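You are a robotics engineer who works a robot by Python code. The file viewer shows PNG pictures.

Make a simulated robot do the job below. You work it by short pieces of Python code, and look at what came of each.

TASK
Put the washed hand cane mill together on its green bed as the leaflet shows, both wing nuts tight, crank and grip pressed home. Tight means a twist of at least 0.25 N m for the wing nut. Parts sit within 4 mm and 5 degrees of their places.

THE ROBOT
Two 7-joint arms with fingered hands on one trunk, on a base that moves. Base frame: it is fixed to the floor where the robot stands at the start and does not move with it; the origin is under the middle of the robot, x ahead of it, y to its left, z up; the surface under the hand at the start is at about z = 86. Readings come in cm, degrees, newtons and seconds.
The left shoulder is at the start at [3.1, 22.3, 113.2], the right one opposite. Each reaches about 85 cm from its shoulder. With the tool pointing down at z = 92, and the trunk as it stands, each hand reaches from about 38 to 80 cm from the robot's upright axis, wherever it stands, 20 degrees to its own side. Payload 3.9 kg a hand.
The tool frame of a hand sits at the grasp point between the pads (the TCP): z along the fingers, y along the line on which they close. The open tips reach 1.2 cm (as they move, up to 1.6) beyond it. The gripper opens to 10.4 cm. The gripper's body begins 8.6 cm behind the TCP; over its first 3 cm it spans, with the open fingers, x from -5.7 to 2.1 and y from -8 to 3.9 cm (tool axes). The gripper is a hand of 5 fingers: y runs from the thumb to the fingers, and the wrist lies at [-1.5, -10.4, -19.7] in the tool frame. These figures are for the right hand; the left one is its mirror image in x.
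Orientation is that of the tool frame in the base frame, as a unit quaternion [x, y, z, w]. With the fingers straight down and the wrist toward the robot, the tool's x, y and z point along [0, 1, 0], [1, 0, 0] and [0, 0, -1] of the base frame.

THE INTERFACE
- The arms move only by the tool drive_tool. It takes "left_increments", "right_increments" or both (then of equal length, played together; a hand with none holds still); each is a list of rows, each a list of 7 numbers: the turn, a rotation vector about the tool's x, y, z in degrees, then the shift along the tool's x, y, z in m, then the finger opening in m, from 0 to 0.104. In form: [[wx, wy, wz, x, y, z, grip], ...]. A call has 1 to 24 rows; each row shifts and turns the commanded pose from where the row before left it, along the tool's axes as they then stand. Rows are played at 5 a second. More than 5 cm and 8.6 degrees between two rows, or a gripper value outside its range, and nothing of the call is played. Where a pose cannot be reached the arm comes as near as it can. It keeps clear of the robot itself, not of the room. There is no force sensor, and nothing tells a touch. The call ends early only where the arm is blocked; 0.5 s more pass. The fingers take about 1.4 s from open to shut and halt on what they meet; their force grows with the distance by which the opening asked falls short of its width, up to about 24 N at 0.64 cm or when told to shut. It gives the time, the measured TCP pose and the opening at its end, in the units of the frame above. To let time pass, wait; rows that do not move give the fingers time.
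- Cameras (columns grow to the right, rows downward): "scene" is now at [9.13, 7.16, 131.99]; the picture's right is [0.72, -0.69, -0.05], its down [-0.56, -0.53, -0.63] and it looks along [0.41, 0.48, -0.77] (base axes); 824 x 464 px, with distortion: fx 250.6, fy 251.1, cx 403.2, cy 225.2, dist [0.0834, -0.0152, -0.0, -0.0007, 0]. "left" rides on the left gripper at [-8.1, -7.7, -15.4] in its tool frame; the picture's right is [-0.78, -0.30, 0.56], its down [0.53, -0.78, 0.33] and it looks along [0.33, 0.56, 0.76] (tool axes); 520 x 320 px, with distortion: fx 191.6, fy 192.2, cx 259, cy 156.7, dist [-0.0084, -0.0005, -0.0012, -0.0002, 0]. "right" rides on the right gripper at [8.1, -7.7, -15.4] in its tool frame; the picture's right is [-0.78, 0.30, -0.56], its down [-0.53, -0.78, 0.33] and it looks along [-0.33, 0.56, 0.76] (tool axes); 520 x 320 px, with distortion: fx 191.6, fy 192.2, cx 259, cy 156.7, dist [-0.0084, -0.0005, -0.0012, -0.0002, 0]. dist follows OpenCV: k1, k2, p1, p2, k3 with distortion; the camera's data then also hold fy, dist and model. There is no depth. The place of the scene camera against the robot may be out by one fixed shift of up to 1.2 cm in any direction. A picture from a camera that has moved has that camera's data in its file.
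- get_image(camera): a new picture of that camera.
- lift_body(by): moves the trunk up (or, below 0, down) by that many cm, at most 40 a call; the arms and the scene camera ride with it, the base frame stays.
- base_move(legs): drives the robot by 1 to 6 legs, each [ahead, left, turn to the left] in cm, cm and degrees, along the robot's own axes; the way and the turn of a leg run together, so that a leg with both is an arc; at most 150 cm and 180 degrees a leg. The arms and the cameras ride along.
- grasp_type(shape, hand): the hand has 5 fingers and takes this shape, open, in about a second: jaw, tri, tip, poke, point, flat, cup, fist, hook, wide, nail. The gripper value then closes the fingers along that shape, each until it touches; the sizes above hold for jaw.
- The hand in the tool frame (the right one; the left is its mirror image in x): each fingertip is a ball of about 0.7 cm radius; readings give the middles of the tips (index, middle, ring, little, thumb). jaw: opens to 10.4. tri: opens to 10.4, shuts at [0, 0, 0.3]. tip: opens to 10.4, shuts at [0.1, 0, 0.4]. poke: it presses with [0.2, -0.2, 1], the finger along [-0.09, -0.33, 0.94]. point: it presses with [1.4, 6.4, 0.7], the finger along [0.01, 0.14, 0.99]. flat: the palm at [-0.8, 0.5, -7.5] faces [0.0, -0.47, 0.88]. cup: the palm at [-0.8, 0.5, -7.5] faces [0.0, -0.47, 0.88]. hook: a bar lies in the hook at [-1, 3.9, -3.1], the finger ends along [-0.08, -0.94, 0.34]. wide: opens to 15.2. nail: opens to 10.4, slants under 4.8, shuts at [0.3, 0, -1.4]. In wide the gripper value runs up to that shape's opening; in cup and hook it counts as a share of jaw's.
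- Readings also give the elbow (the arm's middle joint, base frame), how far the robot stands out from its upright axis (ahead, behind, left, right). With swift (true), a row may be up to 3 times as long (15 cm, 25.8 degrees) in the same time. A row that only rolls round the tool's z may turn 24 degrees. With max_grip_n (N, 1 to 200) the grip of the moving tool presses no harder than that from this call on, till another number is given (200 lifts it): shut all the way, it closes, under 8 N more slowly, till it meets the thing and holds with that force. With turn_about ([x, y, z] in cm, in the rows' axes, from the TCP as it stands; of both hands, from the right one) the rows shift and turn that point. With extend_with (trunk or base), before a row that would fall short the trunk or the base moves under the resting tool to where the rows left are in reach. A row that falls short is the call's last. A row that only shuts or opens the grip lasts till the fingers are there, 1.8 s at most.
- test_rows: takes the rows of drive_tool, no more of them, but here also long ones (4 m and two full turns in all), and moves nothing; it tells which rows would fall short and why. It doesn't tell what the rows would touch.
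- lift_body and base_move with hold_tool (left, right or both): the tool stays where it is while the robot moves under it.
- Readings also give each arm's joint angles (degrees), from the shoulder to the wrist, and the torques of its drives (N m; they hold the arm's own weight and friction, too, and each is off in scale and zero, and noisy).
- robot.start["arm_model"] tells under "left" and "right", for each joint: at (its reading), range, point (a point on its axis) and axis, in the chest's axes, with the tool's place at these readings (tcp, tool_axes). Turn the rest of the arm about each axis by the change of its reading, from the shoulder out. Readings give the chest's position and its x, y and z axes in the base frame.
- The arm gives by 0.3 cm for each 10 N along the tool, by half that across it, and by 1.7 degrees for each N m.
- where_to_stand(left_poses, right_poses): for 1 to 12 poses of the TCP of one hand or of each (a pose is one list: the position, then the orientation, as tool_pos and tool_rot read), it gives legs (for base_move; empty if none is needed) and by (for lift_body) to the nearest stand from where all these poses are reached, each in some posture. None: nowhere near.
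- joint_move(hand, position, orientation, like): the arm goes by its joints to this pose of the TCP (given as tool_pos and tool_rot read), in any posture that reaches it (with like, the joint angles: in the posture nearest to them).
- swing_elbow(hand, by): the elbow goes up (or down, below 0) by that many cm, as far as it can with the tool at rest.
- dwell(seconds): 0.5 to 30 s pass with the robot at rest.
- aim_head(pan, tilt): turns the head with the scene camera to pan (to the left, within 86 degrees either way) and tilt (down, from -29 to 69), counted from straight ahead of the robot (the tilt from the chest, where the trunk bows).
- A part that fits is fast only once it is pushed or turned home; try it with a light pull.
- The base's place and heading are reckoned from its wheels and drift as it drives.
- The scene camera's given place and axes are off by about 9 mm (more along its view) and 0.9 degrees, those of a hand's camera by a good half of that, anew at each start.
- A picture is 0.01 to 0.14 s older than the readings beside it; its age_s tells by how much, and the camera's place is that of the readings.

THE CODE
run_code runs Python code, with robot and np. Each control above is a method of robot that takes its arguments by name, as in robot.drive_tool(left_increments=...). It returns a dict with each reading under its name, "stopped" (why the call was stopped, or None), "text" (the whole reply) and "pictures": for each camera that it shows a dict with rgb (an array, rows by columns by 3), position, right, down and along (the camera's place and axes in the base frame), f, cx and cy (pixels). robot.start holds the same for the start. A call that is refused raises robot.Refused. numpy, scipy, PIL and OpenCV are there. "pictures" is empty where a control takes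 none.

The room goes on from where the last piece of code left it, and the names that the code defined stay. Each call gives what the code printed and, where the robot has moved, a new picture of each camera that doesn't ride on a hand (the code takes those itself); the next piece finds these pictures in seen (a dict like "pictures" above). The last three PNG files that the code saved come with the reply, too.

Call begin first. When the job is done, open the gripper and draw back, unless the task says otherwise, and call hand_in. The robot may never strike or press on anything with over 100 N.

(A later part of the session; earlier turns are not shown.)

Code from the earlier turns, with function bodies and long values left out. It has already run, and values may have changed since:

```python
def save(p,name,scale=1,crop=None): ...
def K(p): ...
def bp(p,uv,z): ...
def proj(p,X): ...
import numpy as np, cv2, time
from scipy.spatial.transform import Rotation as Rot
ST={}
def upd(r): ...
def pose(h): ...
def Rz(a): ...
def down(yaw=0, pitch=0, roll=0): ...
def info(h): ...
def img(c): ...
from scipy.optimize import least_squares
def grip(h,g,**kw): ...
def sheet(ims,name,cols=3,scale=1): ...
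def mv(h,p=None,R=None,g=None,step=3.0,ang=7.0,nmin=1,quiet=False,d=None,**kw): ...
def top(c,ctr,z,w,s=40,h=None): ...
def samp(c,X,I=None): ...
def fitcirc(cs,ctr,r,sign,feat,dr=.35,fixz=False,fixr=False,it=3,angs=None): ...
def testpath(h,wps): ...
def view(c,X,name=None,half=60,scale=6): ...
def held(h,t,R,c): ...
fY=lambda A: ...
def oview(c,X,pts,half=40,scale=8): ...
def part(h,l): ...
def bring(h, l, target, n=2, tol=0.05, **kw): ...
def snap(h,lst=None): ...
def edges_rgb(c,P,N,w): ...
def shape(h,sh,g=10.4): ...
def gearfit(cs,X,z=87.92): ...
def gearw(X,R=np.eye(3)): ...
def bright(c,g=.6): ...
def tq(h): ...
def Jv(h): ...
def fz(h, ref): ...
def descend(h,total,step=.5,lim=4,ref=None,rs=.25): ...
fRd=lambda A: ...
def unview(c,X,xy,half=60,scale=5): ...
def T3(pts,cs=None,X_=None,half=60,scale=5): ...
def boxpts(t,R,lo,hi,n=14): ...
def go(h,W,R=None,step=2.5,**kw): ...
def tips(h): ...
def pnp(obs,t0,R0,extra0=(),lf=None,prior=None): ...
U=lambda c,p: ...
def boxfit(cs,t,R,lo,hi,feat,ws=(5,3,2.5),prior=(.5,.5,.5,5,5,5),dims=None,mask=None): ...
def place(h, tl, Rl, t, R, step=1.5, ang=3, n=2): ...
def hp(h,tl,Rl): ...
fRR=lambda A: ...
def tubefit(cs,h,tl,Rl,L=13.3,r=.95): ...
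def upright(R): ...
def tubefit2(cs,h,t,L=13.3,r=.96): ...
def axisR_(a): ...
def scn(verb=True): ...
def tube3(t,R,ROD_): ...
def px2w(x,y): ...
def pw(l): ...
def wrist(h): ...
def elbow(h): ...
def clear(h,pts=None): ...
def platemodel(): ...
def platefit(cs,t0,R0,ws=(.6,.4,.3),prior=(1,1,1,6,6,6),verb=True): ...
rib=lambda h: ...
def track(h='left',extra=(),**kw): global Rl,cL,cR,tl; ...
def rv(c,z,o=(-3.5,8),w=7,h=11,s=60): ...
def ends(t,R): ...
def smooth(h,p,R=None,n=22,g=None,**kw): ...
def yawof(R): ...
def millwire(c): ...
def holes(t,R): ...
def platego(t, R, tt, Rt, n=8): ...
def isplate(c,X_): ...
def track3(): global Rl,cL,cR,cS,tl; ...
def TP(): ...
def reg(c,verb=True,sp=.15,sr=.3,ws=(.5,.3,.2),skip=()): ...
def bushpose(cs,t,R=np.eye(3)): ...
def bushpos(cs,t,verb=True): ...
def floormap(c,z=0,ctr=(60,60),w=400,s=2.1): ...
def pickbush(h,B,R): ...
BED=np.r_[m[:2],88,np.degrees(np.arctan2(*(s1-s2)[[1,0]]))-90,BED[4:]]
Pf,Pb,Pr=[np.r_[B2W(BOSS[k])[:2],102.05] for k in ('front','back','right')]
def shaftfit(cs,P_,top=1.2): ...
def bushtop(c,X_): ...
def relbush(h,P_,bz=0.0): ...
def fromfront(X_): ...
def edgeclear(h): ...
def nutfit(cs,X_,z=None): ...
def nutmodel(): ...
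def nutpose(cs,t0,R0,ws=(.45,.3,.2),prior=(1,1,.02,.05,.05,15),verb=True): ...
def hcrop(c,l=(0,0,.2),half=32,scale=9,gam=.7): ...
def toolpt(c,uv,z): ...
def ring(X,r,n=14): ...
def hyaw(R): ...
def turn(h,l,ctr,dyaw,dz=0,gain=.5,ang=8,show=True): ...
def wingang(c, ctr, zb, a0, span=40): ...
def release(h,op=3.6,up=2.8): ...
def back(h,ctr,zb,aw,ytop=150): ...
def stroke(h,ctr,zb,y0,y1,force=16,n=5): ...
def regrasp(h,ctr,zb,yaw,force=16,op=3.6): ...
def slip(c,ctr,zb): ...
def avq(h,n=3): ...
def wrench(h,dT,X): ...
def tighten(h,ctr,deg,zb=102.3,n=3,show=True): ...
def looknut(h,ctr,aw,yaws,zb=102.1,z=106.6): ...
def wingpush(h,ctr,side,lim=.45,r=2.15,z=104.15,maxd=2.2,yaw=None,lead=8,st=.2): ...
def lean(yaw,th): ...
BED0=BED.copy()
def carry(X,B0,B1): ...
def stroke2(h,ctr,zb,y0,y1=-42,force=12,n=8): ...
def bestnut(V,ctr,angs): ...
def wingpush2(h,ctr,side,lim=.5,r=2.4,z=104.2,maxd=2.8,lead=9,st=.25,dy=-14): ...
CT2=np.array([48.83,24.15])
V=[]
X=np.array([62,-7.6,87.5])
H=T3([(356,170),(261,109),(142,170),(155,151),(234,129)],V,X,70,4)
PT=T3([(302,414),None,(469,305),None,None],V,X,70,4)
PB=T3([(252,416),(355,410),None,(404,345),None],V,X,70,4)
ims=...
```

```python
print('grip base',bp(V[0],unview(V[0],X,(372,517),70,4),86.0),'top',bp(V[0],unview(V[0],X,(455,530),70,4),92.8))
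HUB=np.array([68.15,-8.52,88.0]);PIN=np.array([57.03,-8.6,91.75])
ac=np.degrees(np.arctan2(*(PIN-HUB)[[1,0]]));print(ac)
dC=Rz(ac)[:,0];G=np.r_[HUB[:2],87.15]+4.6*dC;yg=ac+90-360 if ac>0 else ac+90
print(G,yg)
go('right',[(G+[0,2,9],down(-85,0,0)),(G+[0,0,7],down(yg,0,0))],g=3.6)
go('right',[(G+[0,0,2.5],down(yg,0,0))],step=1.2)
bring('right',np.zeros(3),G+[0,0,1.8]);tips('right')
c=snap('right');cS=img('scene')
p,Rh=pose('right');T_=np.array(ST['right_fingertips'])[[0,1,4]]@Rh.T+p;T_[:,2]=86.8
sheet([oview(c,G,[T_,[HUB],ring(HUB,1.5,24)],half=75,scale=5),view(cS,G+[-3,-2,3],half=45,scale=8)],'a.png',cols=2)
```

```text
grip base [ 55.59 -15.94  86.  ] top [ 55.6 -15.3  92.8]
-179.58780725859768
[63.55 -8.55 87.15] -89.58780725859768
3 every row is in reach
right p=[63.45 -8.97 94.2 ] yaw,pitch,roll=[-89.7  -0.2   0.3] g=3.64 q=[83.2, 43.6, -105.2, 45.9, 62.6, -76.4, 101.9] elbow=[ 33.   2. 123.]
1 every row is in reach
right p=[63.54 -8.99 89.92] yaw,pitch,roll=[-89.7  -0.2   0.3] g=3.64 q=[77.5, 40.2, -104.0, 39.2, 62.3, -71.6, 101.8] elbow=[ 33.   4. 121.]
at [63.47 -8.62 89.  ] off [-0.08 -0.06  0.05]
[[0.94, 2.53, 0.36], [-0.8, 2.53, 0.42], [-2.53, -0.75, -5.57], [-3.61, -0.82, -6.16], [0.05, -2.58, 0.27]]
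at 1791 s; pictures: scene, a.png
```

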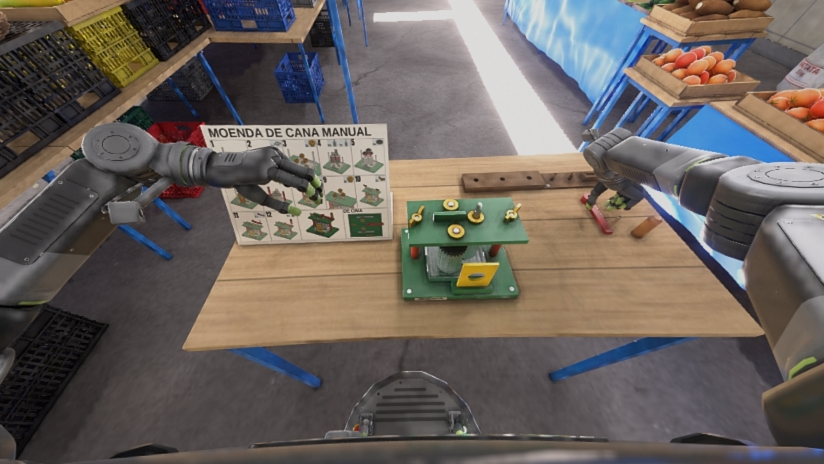

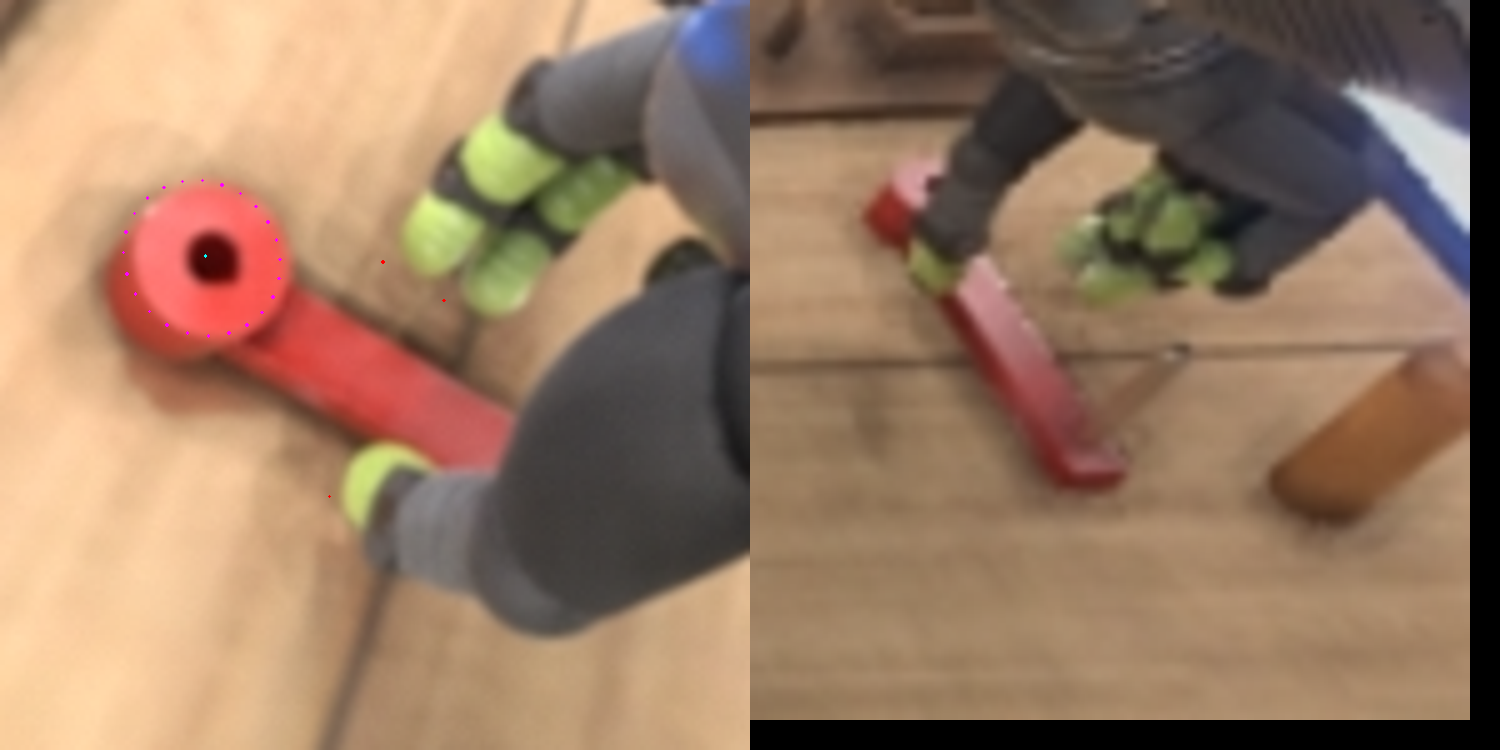

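```python
mv('right',d=[.05,0,-1.3],step=.5,quiet=True);grip('right',2.9)
ref=tq('right');F=descend('right',1.2,step=.15,lim=2.5,ref=ref,rs=.15)
print(info('right'));tips('right')
c0=snap('right');cS=img('scene')
sheet([view(c0,G,half=75,scale=5),view(cS,G+[-3,-2,3],half=45,scale=8)],'a.png',cols=2)
```

```text
z=87.68 lag=0.10 F=0.4 g=2.85
  z=87.49 lag=0.06 F=0.2 g=2.85
  z=87.36 lag=0.08 F=-0.3 g=2.85
  z=87.19 lag=0.06 F=0.7 g=2.85
  z=87.08 lag=0.10 F=3.0 g=2.87
right p=[63.79 -8.75 87.08] yaw,pitch,roll=[-89.7  -0.4   0.3] g=2.87 q=[74.2, 36.2, -105.1, 32.3, 64.3, -67.8, 101.0] elbow=[ 34.   6. 119.]
[[0.87, 2.21, 0.39], [-0.91, 2.12, 0.33], [-2.52, -0.62, -5.61], [-3.66, -0.75, -6.22], [0.0, -2.2, 0.25]]
at 1796 s; pictures: scene, a.png
```

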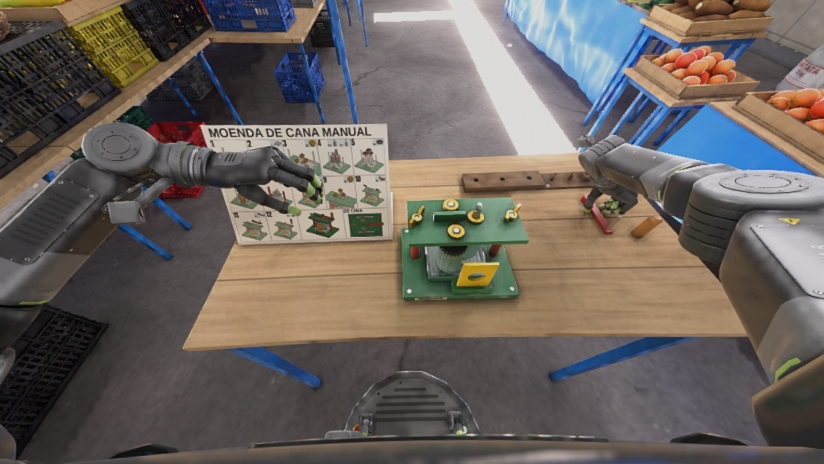

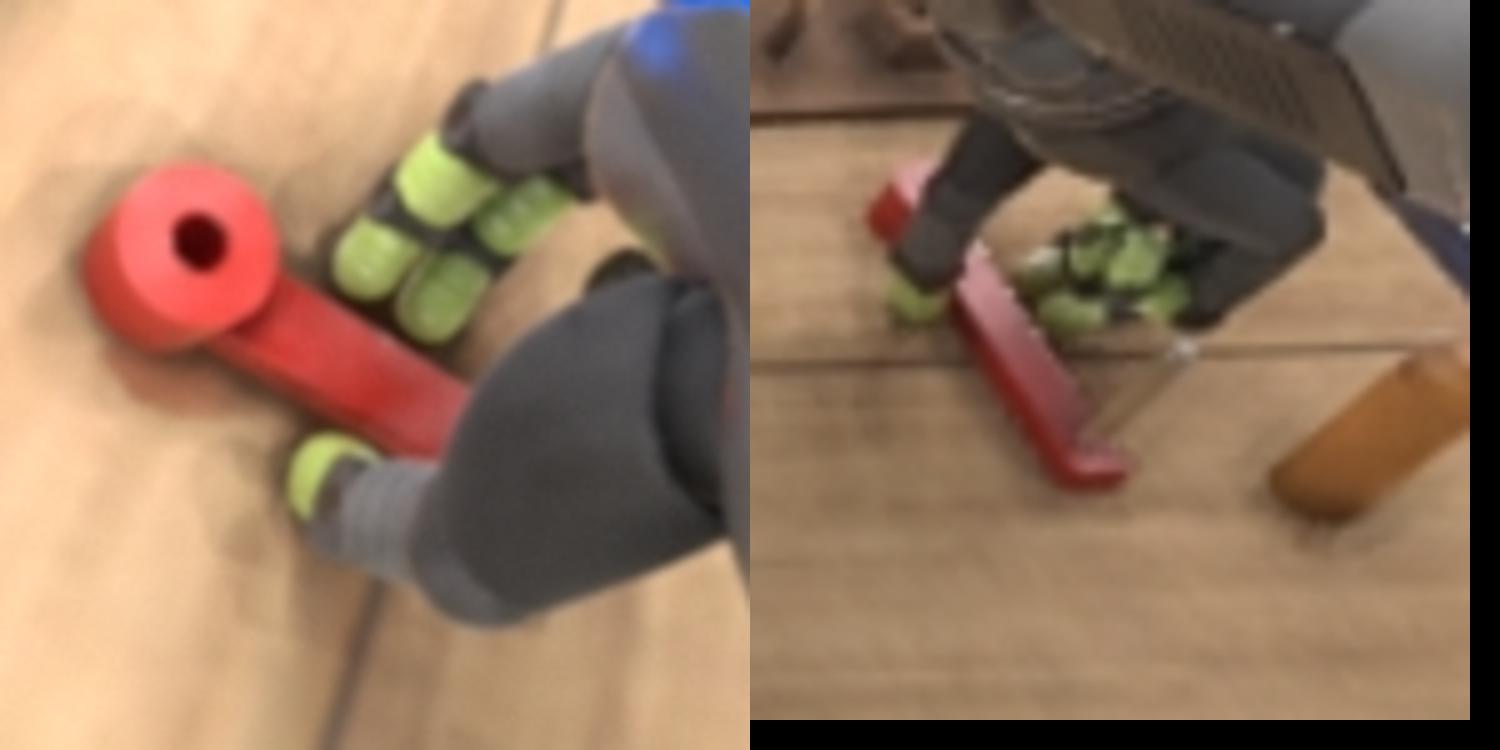

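```python
mv('right',d=[-.15,.12,.2],quiet=True)
c0=snap('right');print(info('right'))
grip('right',0,max_grip_n=20);tips('right');c1=snap('right');ref=tq('right')
mv('right',d=[0,0,1.5],step=.4,quiet=True);tips('right');c2=snap('right');print(info('right'),fz('right',ref))
upd(robot.dwell(seconds=1.5));c3=snap('right');cS=img('scene')
def ccrop(c): return view(c,c['tp']+c['tR']@np.array([1.8,0,0]),half=60,scale=3.6)
sheet([ccrop(c) for c in (c0,c1,c2,c3)],'a.png',cols=4);save(view(cS,G+[-3,-2,3],half=45,scale=8),'b.png')
```

```text
right p=[63.5  -8.48 87.25] yaw,pitch,roll=[-89.7  -0.4   0.2] g=2.87 q=[74.5, 37.0, -105.3, 34.3, 63.8, -68.3, 102.1] elbow=[ 34.   6. 119.]
[[0.91, 1.39, 0.35], [-0.91, 1.41, 0.36], [-2.52, -0.62, -5.61], [-3.66, -0.75, -6.22], [0.06, -1.71, 0.3]]
[[0.87, 1.3, 0.42], [-1.0, 1.38, 0.42], [-2.47, -0.53, -6.45], [-3.62, -0.75, -6.9], [0.09, -1.46, 0.25]]
right p=[63.42 -8.43 88.69] yaw,pitch,roll=[-89.7  -0.3   0.2] g=1.14 q=[76.2, 38.8, -105.1, 37.8, 63.0, -70.2, 102.7] elbow=[ 34.   5. 120.] -2.193170864757459
at 1800 s; pictures: scene, a.png, b.png
```

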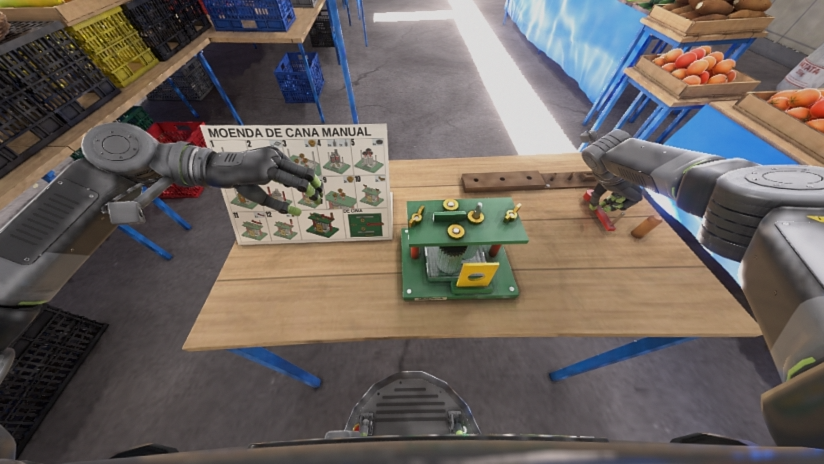

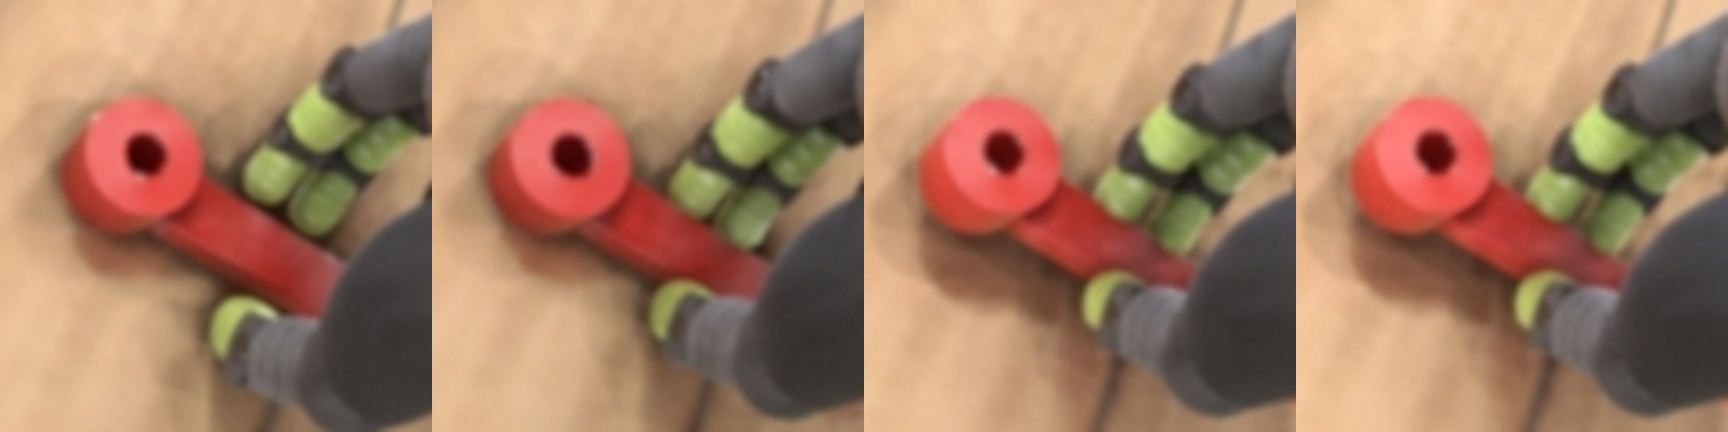

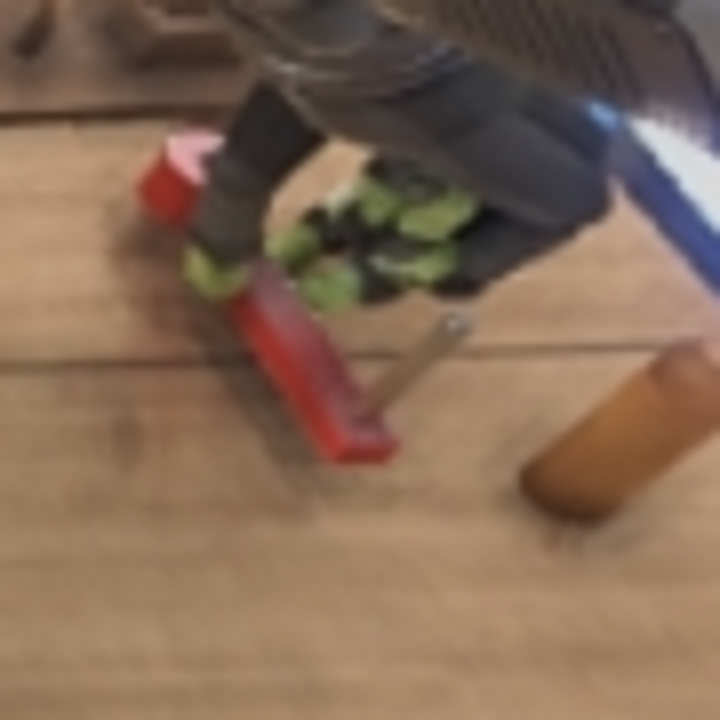

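```python
p=pose('right')[0]
Pr2=carry(Pr,BED0,BED);print(Pr2)
go('right',[(np.r_[p[:2],97.],down(yg,0,0)),(np.array([58,3,99.]),down(-45,0,0)),(np.array([55,6,103.]),down(0,0,0))],step=1.5,ang=5)
c4=snap('right');tips('right')
go('right',[(np.array([54,9,111.5]),down(0.7,0,0)),(np.array([50,22,111.5]),down(0.7,0,0))],step=1.5)
c5=snap('right');tips('right');cS=img('scene')
go('left',[(np.array([50,50,113.]),down(-85,38,0))])
cL=snap('left')
sheet([ccrop(c) for c in (c3,c4,c5)],'a.png',cols=3);sheet([c5,cL],'b.png',cols=2,scale=1.7)
```

```text
[ 48.75  31.72 102.05]
5 every row is in reach
right p=[ 55.08   5.53 103.19] yaw,pitch,roll=[-0.2 -0.2  0.3] g=1.21 q=[94.5, 77.6, -100.9, 104.7, 68.7, -51.5, 35.9] elbow=[ 17.  -8. 127.]
[[0.73, 1.18, 0.27], [-0.82, 1.26, 0.26], [-2.52, -0.41, -6.67], [-3.61, -0.48, -7.09], [-0.05, -1.57, 0.27]]
2 every row is in reach
right p=[ 50.07  21.57 111.53] yaw,pitch,roll=[ 0.8 -0.1 -0.2] g=1.15 q=[105.1, 65.4, -96.6, 125.6, 66.5, -74.2, 63.6] elbow=[ 23.  -5. 130.]
[[0.93, 1.15, 0.46], [-1.02, 1.18, 0.36], [-2.52, -0.41, -6.67], [-3.61, -0.48, -7.09], [0.16, -1.57, 0.32]]
2 every row is in reach
left p=[ 49.97  49.85 112.94] yaw,pitch,roll=[-85.   37.9  -0.4] g=4.2 q=[48.8, 39.3, -39.7, 103.6, 111.8, -57.0, -45.5] elbow=[ 28.  88. 110.]
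at 1814 s; pictures: scene, a.png, b.png
```

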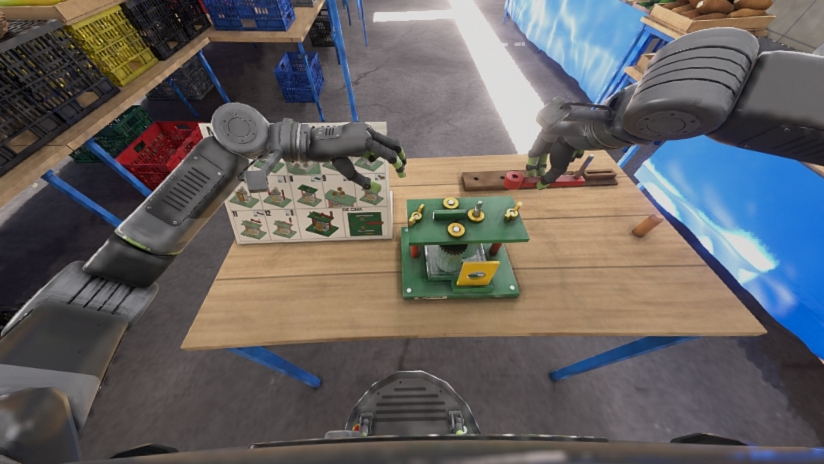

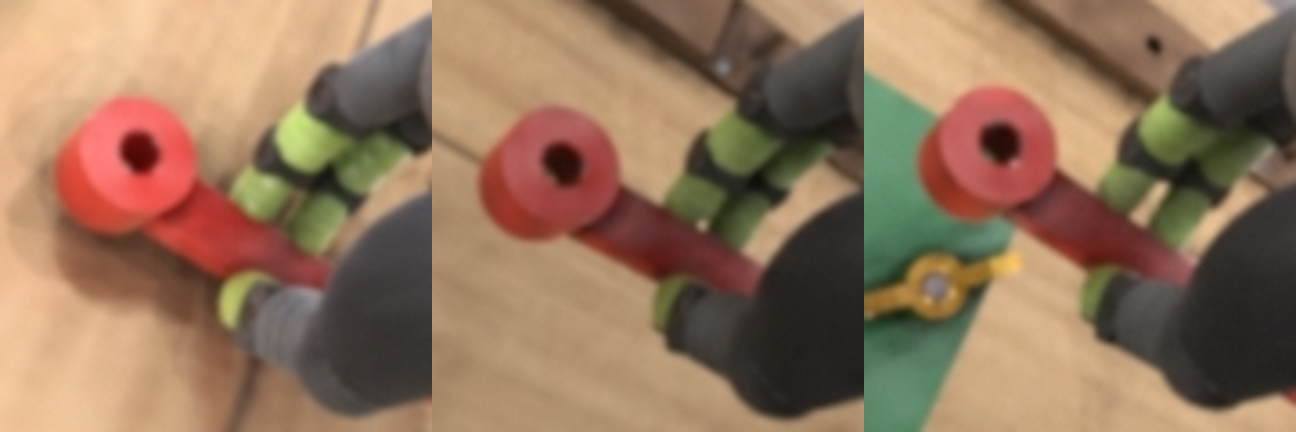

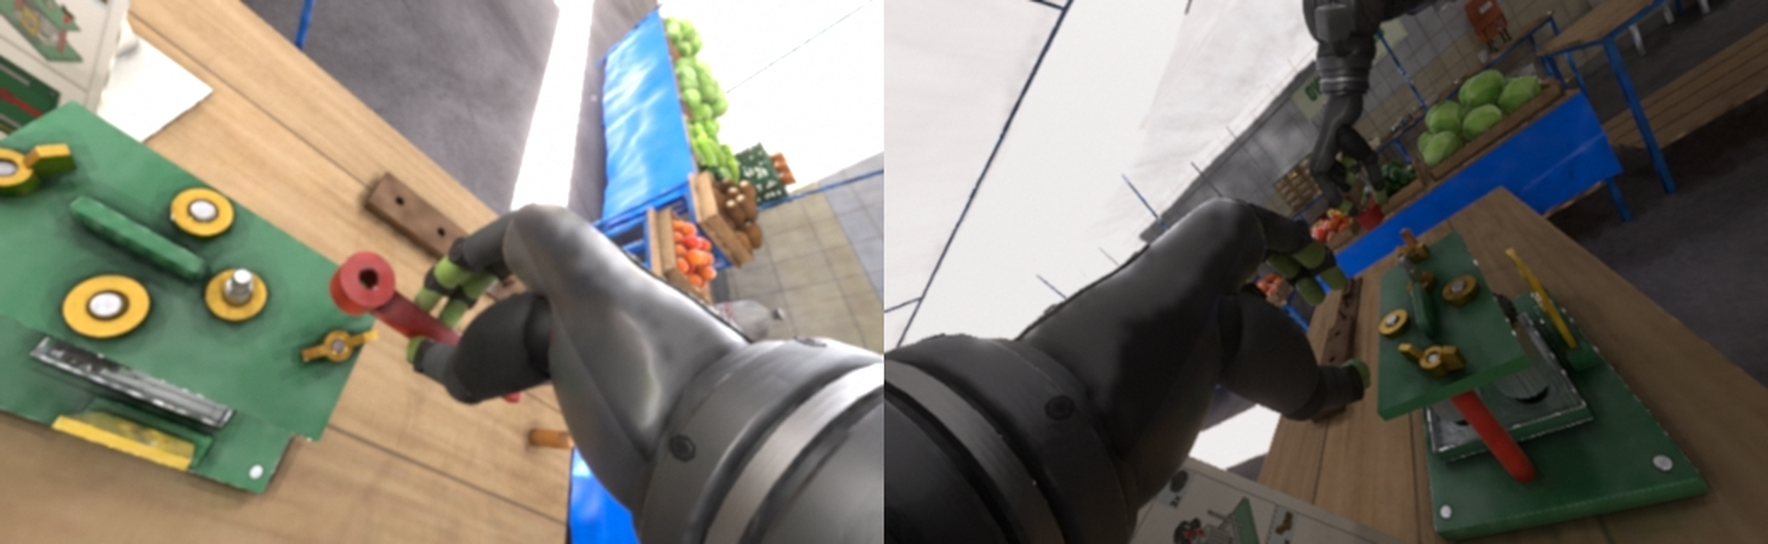

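```python
hl=c0['tR'].T@(HUB-c0['tp']);print(hl)
Hn=c5['tp']+c5['tR']@hl
cS=scn(True)
sheet([view(c5,Hn,half=22,scale=13),view(c5,np.r_[Pr2[:2],105.5],half=22,scale=13),view(cS,Hn+[0,-6,0],half=55,scale=5.2)],'a.png')
```

```text
[ 4.65  0.06 -0.73]
 refine scene 3 screws [ 0.11  0.32 -0.26  1.31  0.69 -0.81] res [0.3 0.6 0.1]
at 1814 s; pictures: a.png
```

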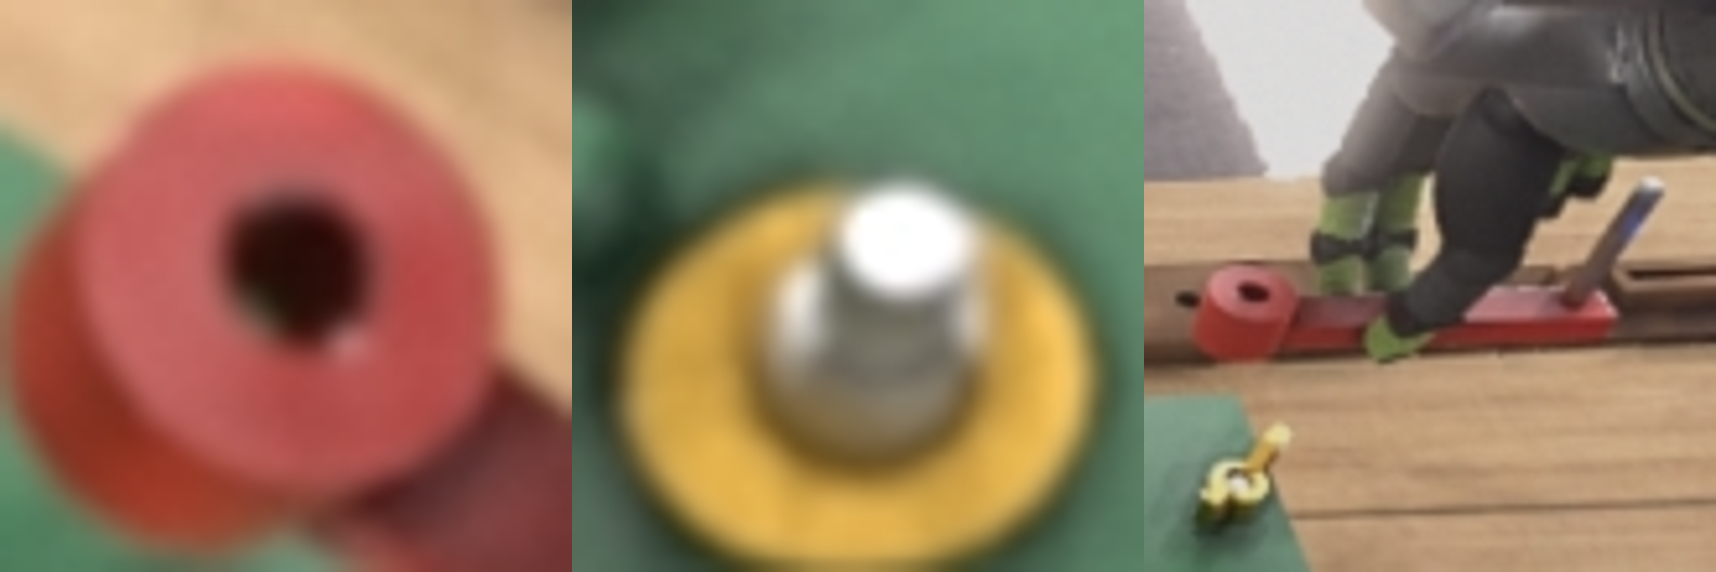

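```python
CK=dict(r=1.5,h=2.0,rh=.47,w=.9,th=.95,L=12.2)
def isred(c,P):
    A=c['rgb'].astype('f');r_,g_,b_=[samp(c,P[:,None,:],A[...,i].copy())[:,0] for i in range(3)]
    return (r_>1.35*g_)&(g_<1.3*b_+8)
def crankpts(c,t,R):
    o=R.T@(c['position']-t);P=[];N=[];T=[];K=[]
    for a in np.arange(0,360,10):
        n=Rz(a)[:,0];tg=Rz(a)[:,1];vis=(o-CK['r']*n)[:2]@n[:2]>0
        P.append(CK['r']*n+[0,0,CK['h']]);N.append(n);T.append(tg);K.append(0)
        if a%20==0: P.append(CK['rh']*n+[0,0,CK['h']]);N.append(-n);T.append(tg);K.append(1)
        if vis and not 135<a<225: P.append(CK['r']*n);N.append(n);T.append(tg);K.append(2)
    for x in np.arange(-2.2,-CK['L']+.3,-.5):
        for s in (1,-1):
            vis=s*o[1]>CK['w']
            P.append([x,s*CK['w'],0 if vis else CK['th']]);N.append([0,s,0]);T.append([1,0,0]);K.append(3)
    return np.array(P,float),np.array(N,float),np.array(T,float),np.array(K)
def crankfit(cs,t0,R0,ws=(.45,.3,.2,.15),prior=(.6,.6,.3,8,8,8),verb=True):
    x=np.zeros(6)
    def T(x): return np.array(t0)+x[:3],Rot.from_rotvec(x[3:],degrees=True).as_matrix()@R0
    for w in ws:
        t,R=T(x);E=[]
        for c in cs:
            P,N,Tg,K=crankpts(c,t,R);Pw=P@R.T+t;Nw=N@R.T
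            good,uv=edges_rgb(c,Pw,Nw,w);good&=isred(c,Pw-(w*.6+.12)*Nw)
            if good.sum()<3: continue
            a=proj(c,Pw[good]);tg=proj(c,Pw[good]+.05*Tg[good]@R.T)-a;tg/=np.linalg.norm(tg,axis=1)[:,None]
            E.append((c,P[good],uv[good],np.c_[-tg[:,1],tg[:,0]],K[good]))
        def res(x):
            t,R=T(x);return np.r_[np.concatenate([((proj(c,P_@R.T+t)-uv)*n).sum(1) for c,P_,uv,n,k in E]),.7*x/np.array(prior)]
        f=least_squares(res,x,loss='cauchy',f_scale=.4);x=f.x
    t,R=T(x)
    if verb: print('crank',t.round(2),'yaw',yawof(R).round(1),'up',R[:,2].round(3),[np.bincount(e[4],minlength=4).tolist() for e in E],np.median(np.abs(f.fun[:-6])).round(2))
    return t,R
def cview(c,t,R,half=45,scale=6,off=(-1.5,0,1)): return oview(c,t+R@np.array(off,float),[crankpts(c,t,R)[0]@R.T+t,[t+R@[-11.1,0,5.75]]],half=half,scale=scale)
t0,R0=crankfit([c0],HUB-[0,0,2],Rz(.4),prior=(.6,.6,.1,8,8,8))
print(held('right',t0,R0,c0)[0].round(2))
ims=[cview(c0,t0,R0)]
tl,Rl=held('right',t0,R0,c0)
for c in (c3,c5):
    t,R=crankfit([c],c['tp']+c['tR']@tl,c['tR']@Rl);t,R=crankfit([c],t,R);print(held('right',t,R,c)[0].round(2));ims.append(cview(c,t,R))
sheet(ims,'a.png')
```

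```text
crank [68.03 -8.57 86.01] yaw 1.3 up [-0.01 -0.    1.  ] [[36, 18, 15, 20]] 0.3
[4.52 0.12 1.25]
crank [67.98 -8.5  87.21] yaw -1.0 up [-0.   -0.01  1.  ] [[36, 18, 14, 13]] 0.26
crank [67.96 -8.52 87.16] yaw -1.2 up [ 0.   -0.01  1.  ] [[36, 18, 15, 13]] 0.28
[4.53 0.13 1.52]
crank [ 50.5  26.2 109.9] yaw 86.7 up [-0.04  0.01  1.  ] [[36, 18, 14, 14]] 0.26
crank [ 50.48  26.2  109.92] yaw 87.1 up [-0.04  0.01  1.  ] [[36, 18, 14, 14]] 0.28
[4.64 0.47 1.59]
at 1814 s; pictures: a.png
```

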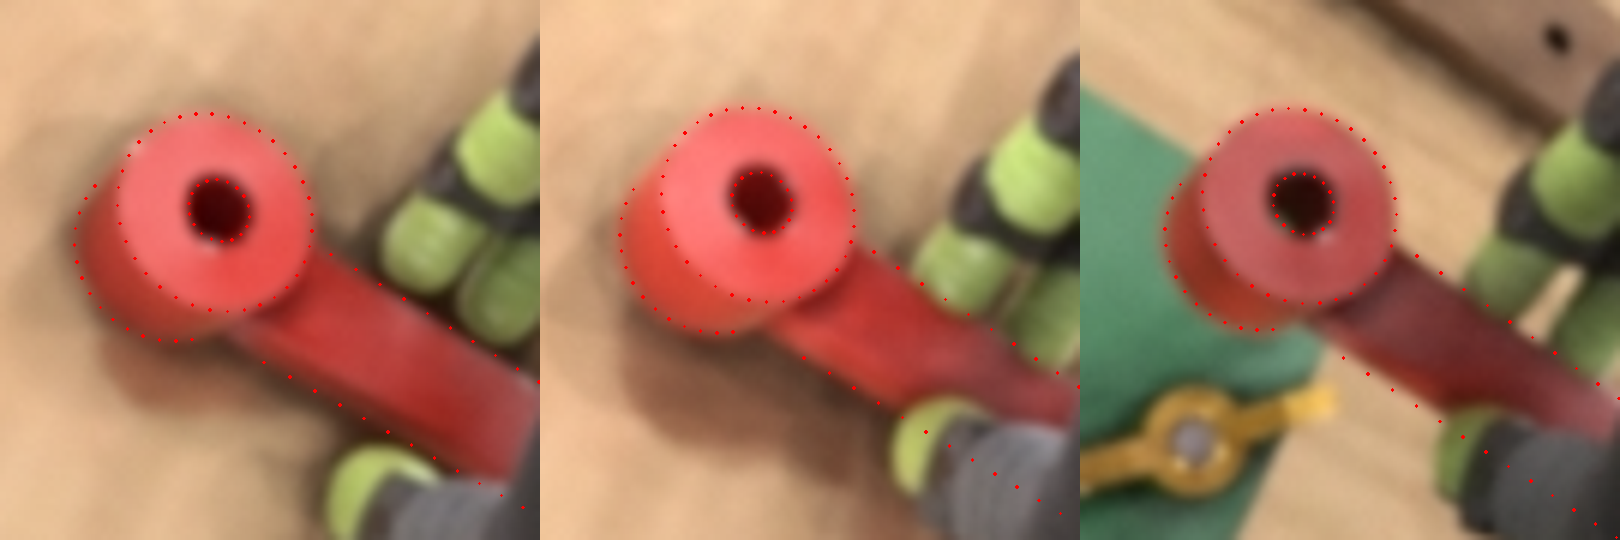

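```python
tl,Rl=held('right',t,R,c5)
RT=Rz(90.74)
PG=np.r_[Pr2[:2],107.1]
V=[c5]
place('right',tl,Rl,PG+[2.5,-2.5,1.5],RT);snap('right',V)
place('right',tl,Rl,PG+[-1.0,-4.0,1.0],RT);snap('right',V)
go('left',[(np.array([54,47,110.]),down(-80,30,0))])
cL=snap('left');cS=scn(True)
sheet([oview(c,PG,[ring(PG,.42),ring(PG-[0,0,2],.6),ring(np.r_[PG[:2],102.95],1.5,24)],half=35,scale=8) for c in V+[cL,cS]],'a.png')
```

```text
held at [ 51.38  29.15 108.64] off [ 0.13 -0.07  0.04] [-0.1 -0.1 -0.2]
held at [ 47.69  27.72 108.02] off [-0.06  0.01 -0.08] [-0.  -0.   0.3]
1 every row is in reach
left p=[ 53.91  46.74 109.9 ] yaw,pitch,roll=[-79.9  29.9  -0. ] g=4.2 q=[55.2, 33.6, -47.6, 97.7, 99.4, -55.3, -37.3] elbow=[ 31.  85. 112.]
 refine scene 3 screws [-0.15  0.67 -0.43  0.98  0.39 -0.85] res [0.3 0.9 0.1]
at 1818 s; pictures: scene, a.png
```

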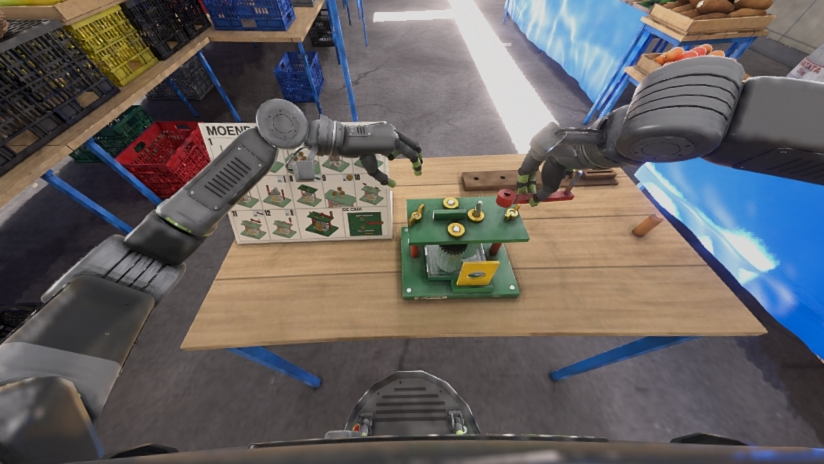

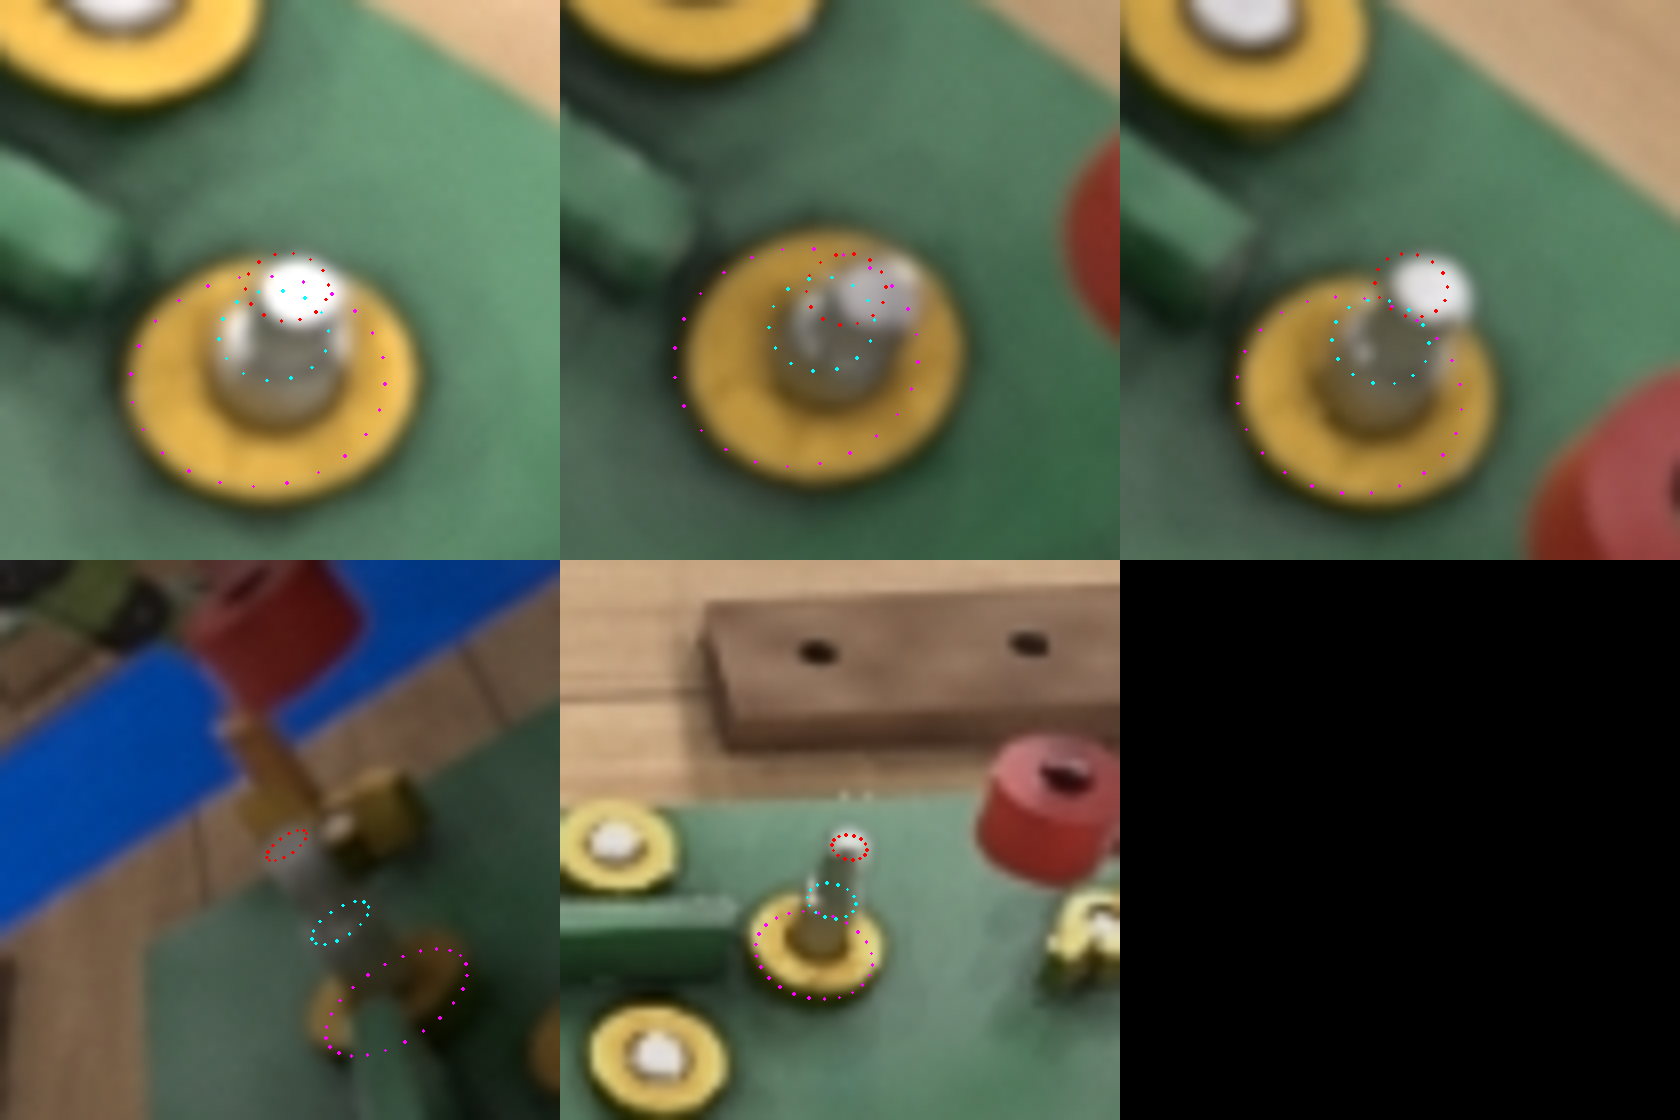

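```python
pts=[(300,291),(317,292),(312,290)]
for c,p_ in zip(V,pts): print(bp(c,unview(c,PG,p_,35,8),107.1).round(2), fitcirc([c],np.r_[PG[:2]+[0,-.2],102.95],1.65,-1,fY,dr=.35,fixz=True)[0].round(2))
print(T3(pts+[(284,287)],V+[cL],PG,35,8))
ims=[]
for c in V[1:]:
    t,R=crankfit([c],c['tp']+c['tR']@tl,c['tR']@Rl);print(held('right',t,R,c)[0].round(2))
cLr=reg(cL)
t,R=crankfit([V[-1],cL],t,R);print(held('right',t,R,c)[0].round(2))
t,R=crankfit([V[-1],cLr],t,R);print(held('right',t,R,c)[0].round(2))
t,R=crankfit([V[-1],cLr,cS],t,R);print(held('right',t,R,c)[0].round(2))
sheet([cview(V[-1],t,R),cview(cLr,t,R,half=30,scale=9),cview(cS,t,R,half=54,scale=5,off=(-5,0,2))],'a.png')
```

```text
[ 48.78  31.59 107.1 ] [ 48.87  31.6  102.95   1.72]
[ 48.9   31.43 107.1 ] [ 48.97  31.41 102.95   1.7 ]
[ 48.85  31.5  107.1 ] [ 48.97  31.55 102.95   1.72]
(array([ 48.86,  31.51, 107.03]), [array([ 1.23, -0.04]), array([-1.18,  0.06]), array([-0.21,  0.15]), array([-0.21, -0.01])])
crank [ 50.98  28.92 108.74] yaw 93.3 up [ 0.03 -0.01  1.  ] [[36, 18, 15, 14]] 0.23
[4.44 0.06 1.5 ]
crank [ 47.25  27.62 108.38] yaw 94.5 up [ 0.05 -0.    1.  ] [[36, 18, 12, 12]] 0.38
[4.57 0.02 1.24]
 reg left 78 [30 25 14  9] [-0.05  0.32 -0.1  -0.    0.06 -0.38] 0.2
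crank [ 47.18  27.6  108.48] yaw 94.4 up [0.07 0.01 1.  ] [[36, 18, 10, 12], [34, 18, 12, 32]] 0.28
[ 4.56 -0.06  1.15]
crank [ 47.24  27.54 108.33] yaw 92.8 up [0.06 0.03 1.  ] [[36, 18, 10, 11], [33, 18, 18, 27]] 0.28
[4.5  0.   1.29]
crank [ 47.23  27.53 108.34] yaw 92.6 up [0.08 0.05 1.  ] [[36, 18, 10, 12], [32, 18, 18, 25], [35, 18, 4, 11]] 0.35
[ 4.49 -0.01  1.28]
at 1818 s; pictures: a.png
```

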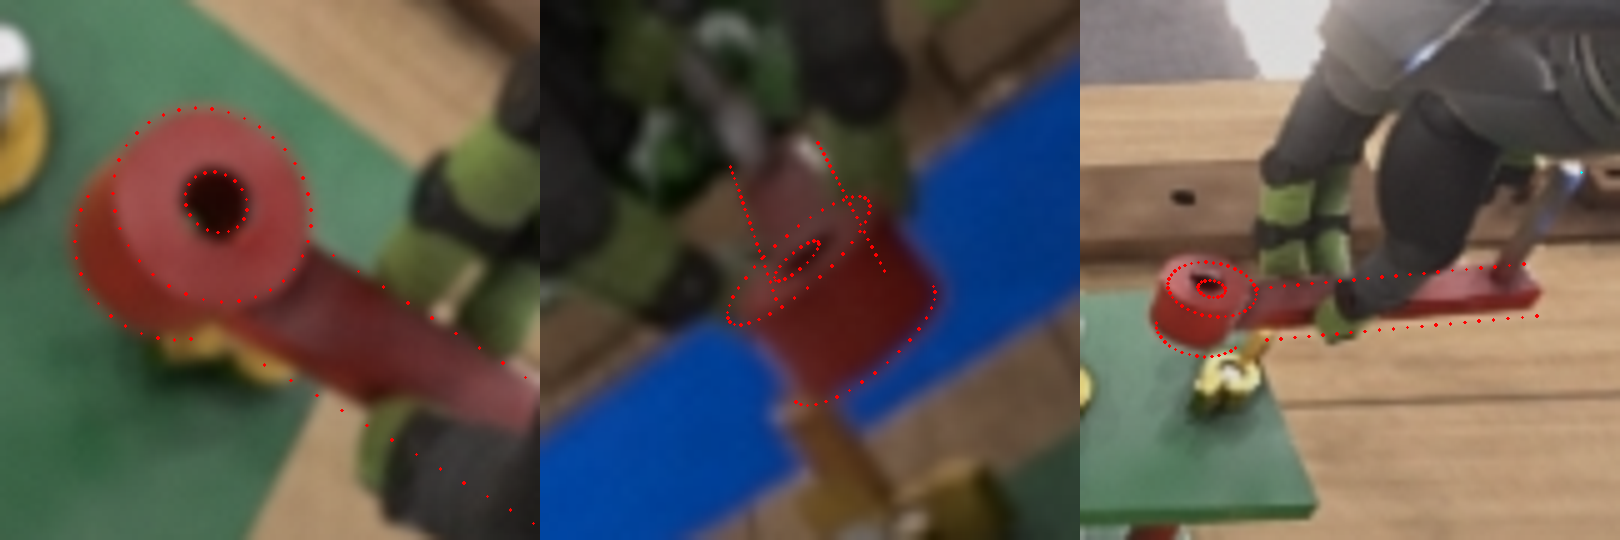

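```python
PG=np.array([48.86,31.52,107.05])
t,R=crankfit([V[-1],cLr],t,R);tl,Rl=held('right',t,R,V[-1])
def cmeas(verb=True):
    global tl,Rl
    c=snap('right');cl=reg(snap('left'),False)
    t,R=crankfit([c,cl],c['tp']+c['tR']@tl,c['tR']@Rl,verb=verb);tl,Rl=held('right',t,R,c)
    if verb: print('   in hand',tl.round(2))
    return t,R,c,cl
place('right',tl,Rl,PG+[0,0,1.0],RT)
t,R,c,cl=cmeas()
place('right',tl,Rl,PG+[0,0,.5],RT)
t,R,c,cl=cmeas();cS=scn(False)
pegm=[ring(PG,.42),ring(PG-[0,0,2],.6)]
sheet([oview(k,PG+[0,0,1],[crankpts(k,t,R)[0]@R.T+t]+pegm,half=h_,scale=560/2/h_) for k,h_ in ((c,40),(cl,28),(cS,28))],'a.png')
```

```text
crank [ 47.24  27.53 108.32] yaw 92.8 up [0.06 0.04 1.  ] [[36, 18, 10, 11], [34, 18, 18, 26]] 0.27
held at [ 48.85  31.57 107.93] off [-0.01  0.05 -0.12] [ 0.1  0.1 -0.2]
crank [ 48.71  31.56 108.16] yaw 89.6 up [-0.01 -0.01  1.  ] [[36, 18, 8, 10], [27, 18, 13, 19]] 0.33
   in hand [ 4.49 -0.14  1.08]
held at [ 48.87  31.6  107.58] off [0.01 0.08 0.03] [-0.   0.2  0.1]
crank [ 48.75  31.61 107.58] yaw 90.9 up [0.02 0.03 1.  ] [[36, 18, 2, 9], [21, 18, 17, 10]] 0.3
   in hand [ 4.51 -0.26  1.08]
at 1822 s; pictures: scene, a.png
```

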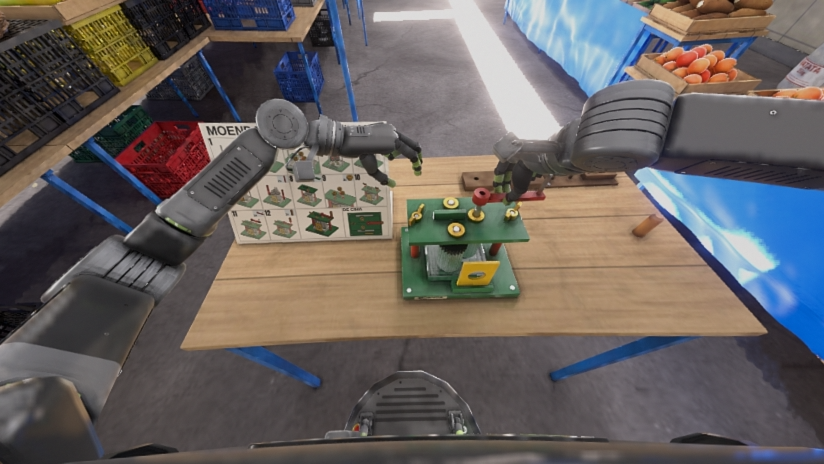

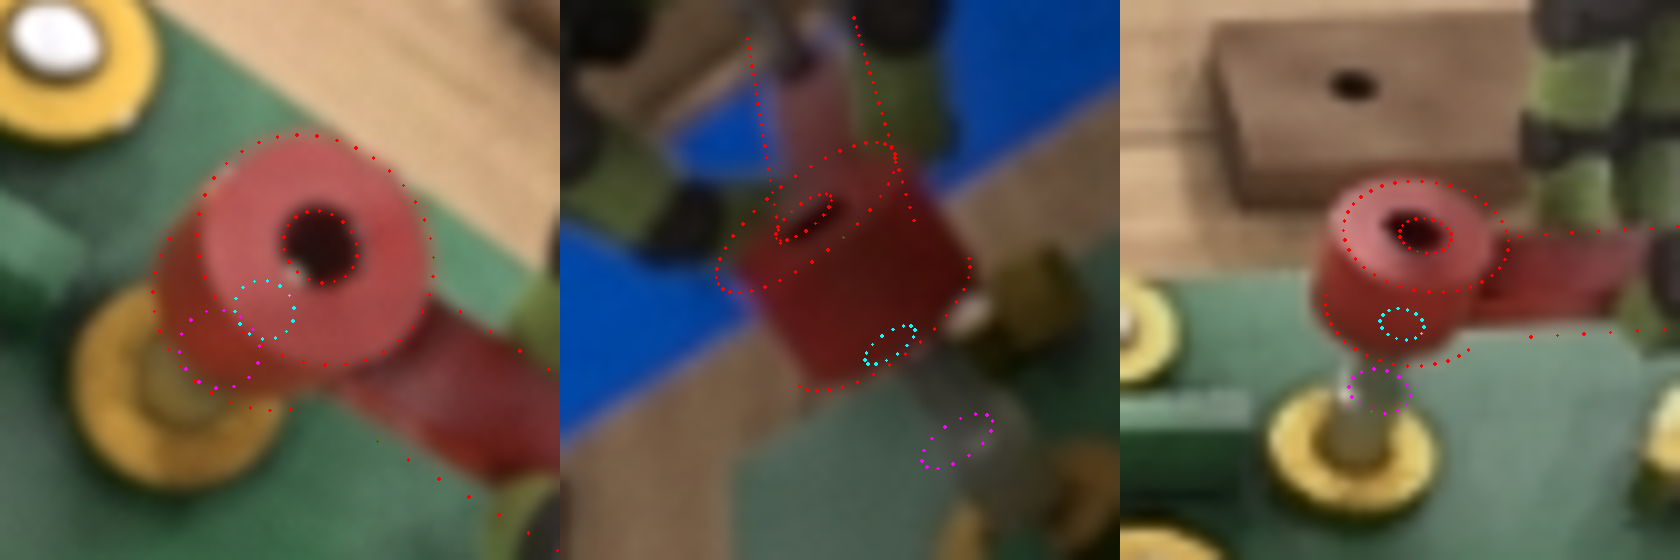

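```python
mv('right',d=[.1,-.06,-.1],quiet=True)
ref=tq('right')
F=descend('right',2.2,step=.2,lim=4,ref=ref,rs=.2)
print(part('right',tl))
t,R,c,cl=cmeas();cS=scn(False)
sheet([oview(k,PG+[0,0,.5],[crankpts(k,t,R)[0][:1]@R.T+t],half=h_,scale=560/2/h_) for k,h_ in ((c,40),(cl,28),(cS,28))],'a.png')
```

```text
z=108.23 lag=0.02 F=-0.6 g=1.13
  z=108.00 lag=-0.01 F=0.8 g=1.13
  z=107.80 lag=-0.01 F=1.3 g=1.13
  z=107.50 lag=-0.11 F=2.1 g=1.13
  z=107.45 lag=0.04 F=2.5 g=1.13
  z=107.24 lag=0.03 F=3.5 g=1.12
  z=107.20 lag=0.19 F=6.5 g=1.12
[ 48.76  31.51 106.27]
crank [ 48.78  31.08 106.37] yaw 87.5 up [-0.07  0.26  0.96] [[26, 12, 0, 4], [31, 4, 0, 7]] 0.37
   in hand [ 4.08 -0.27  0.96]
at 1826 s; pictures: scene, a.png
```

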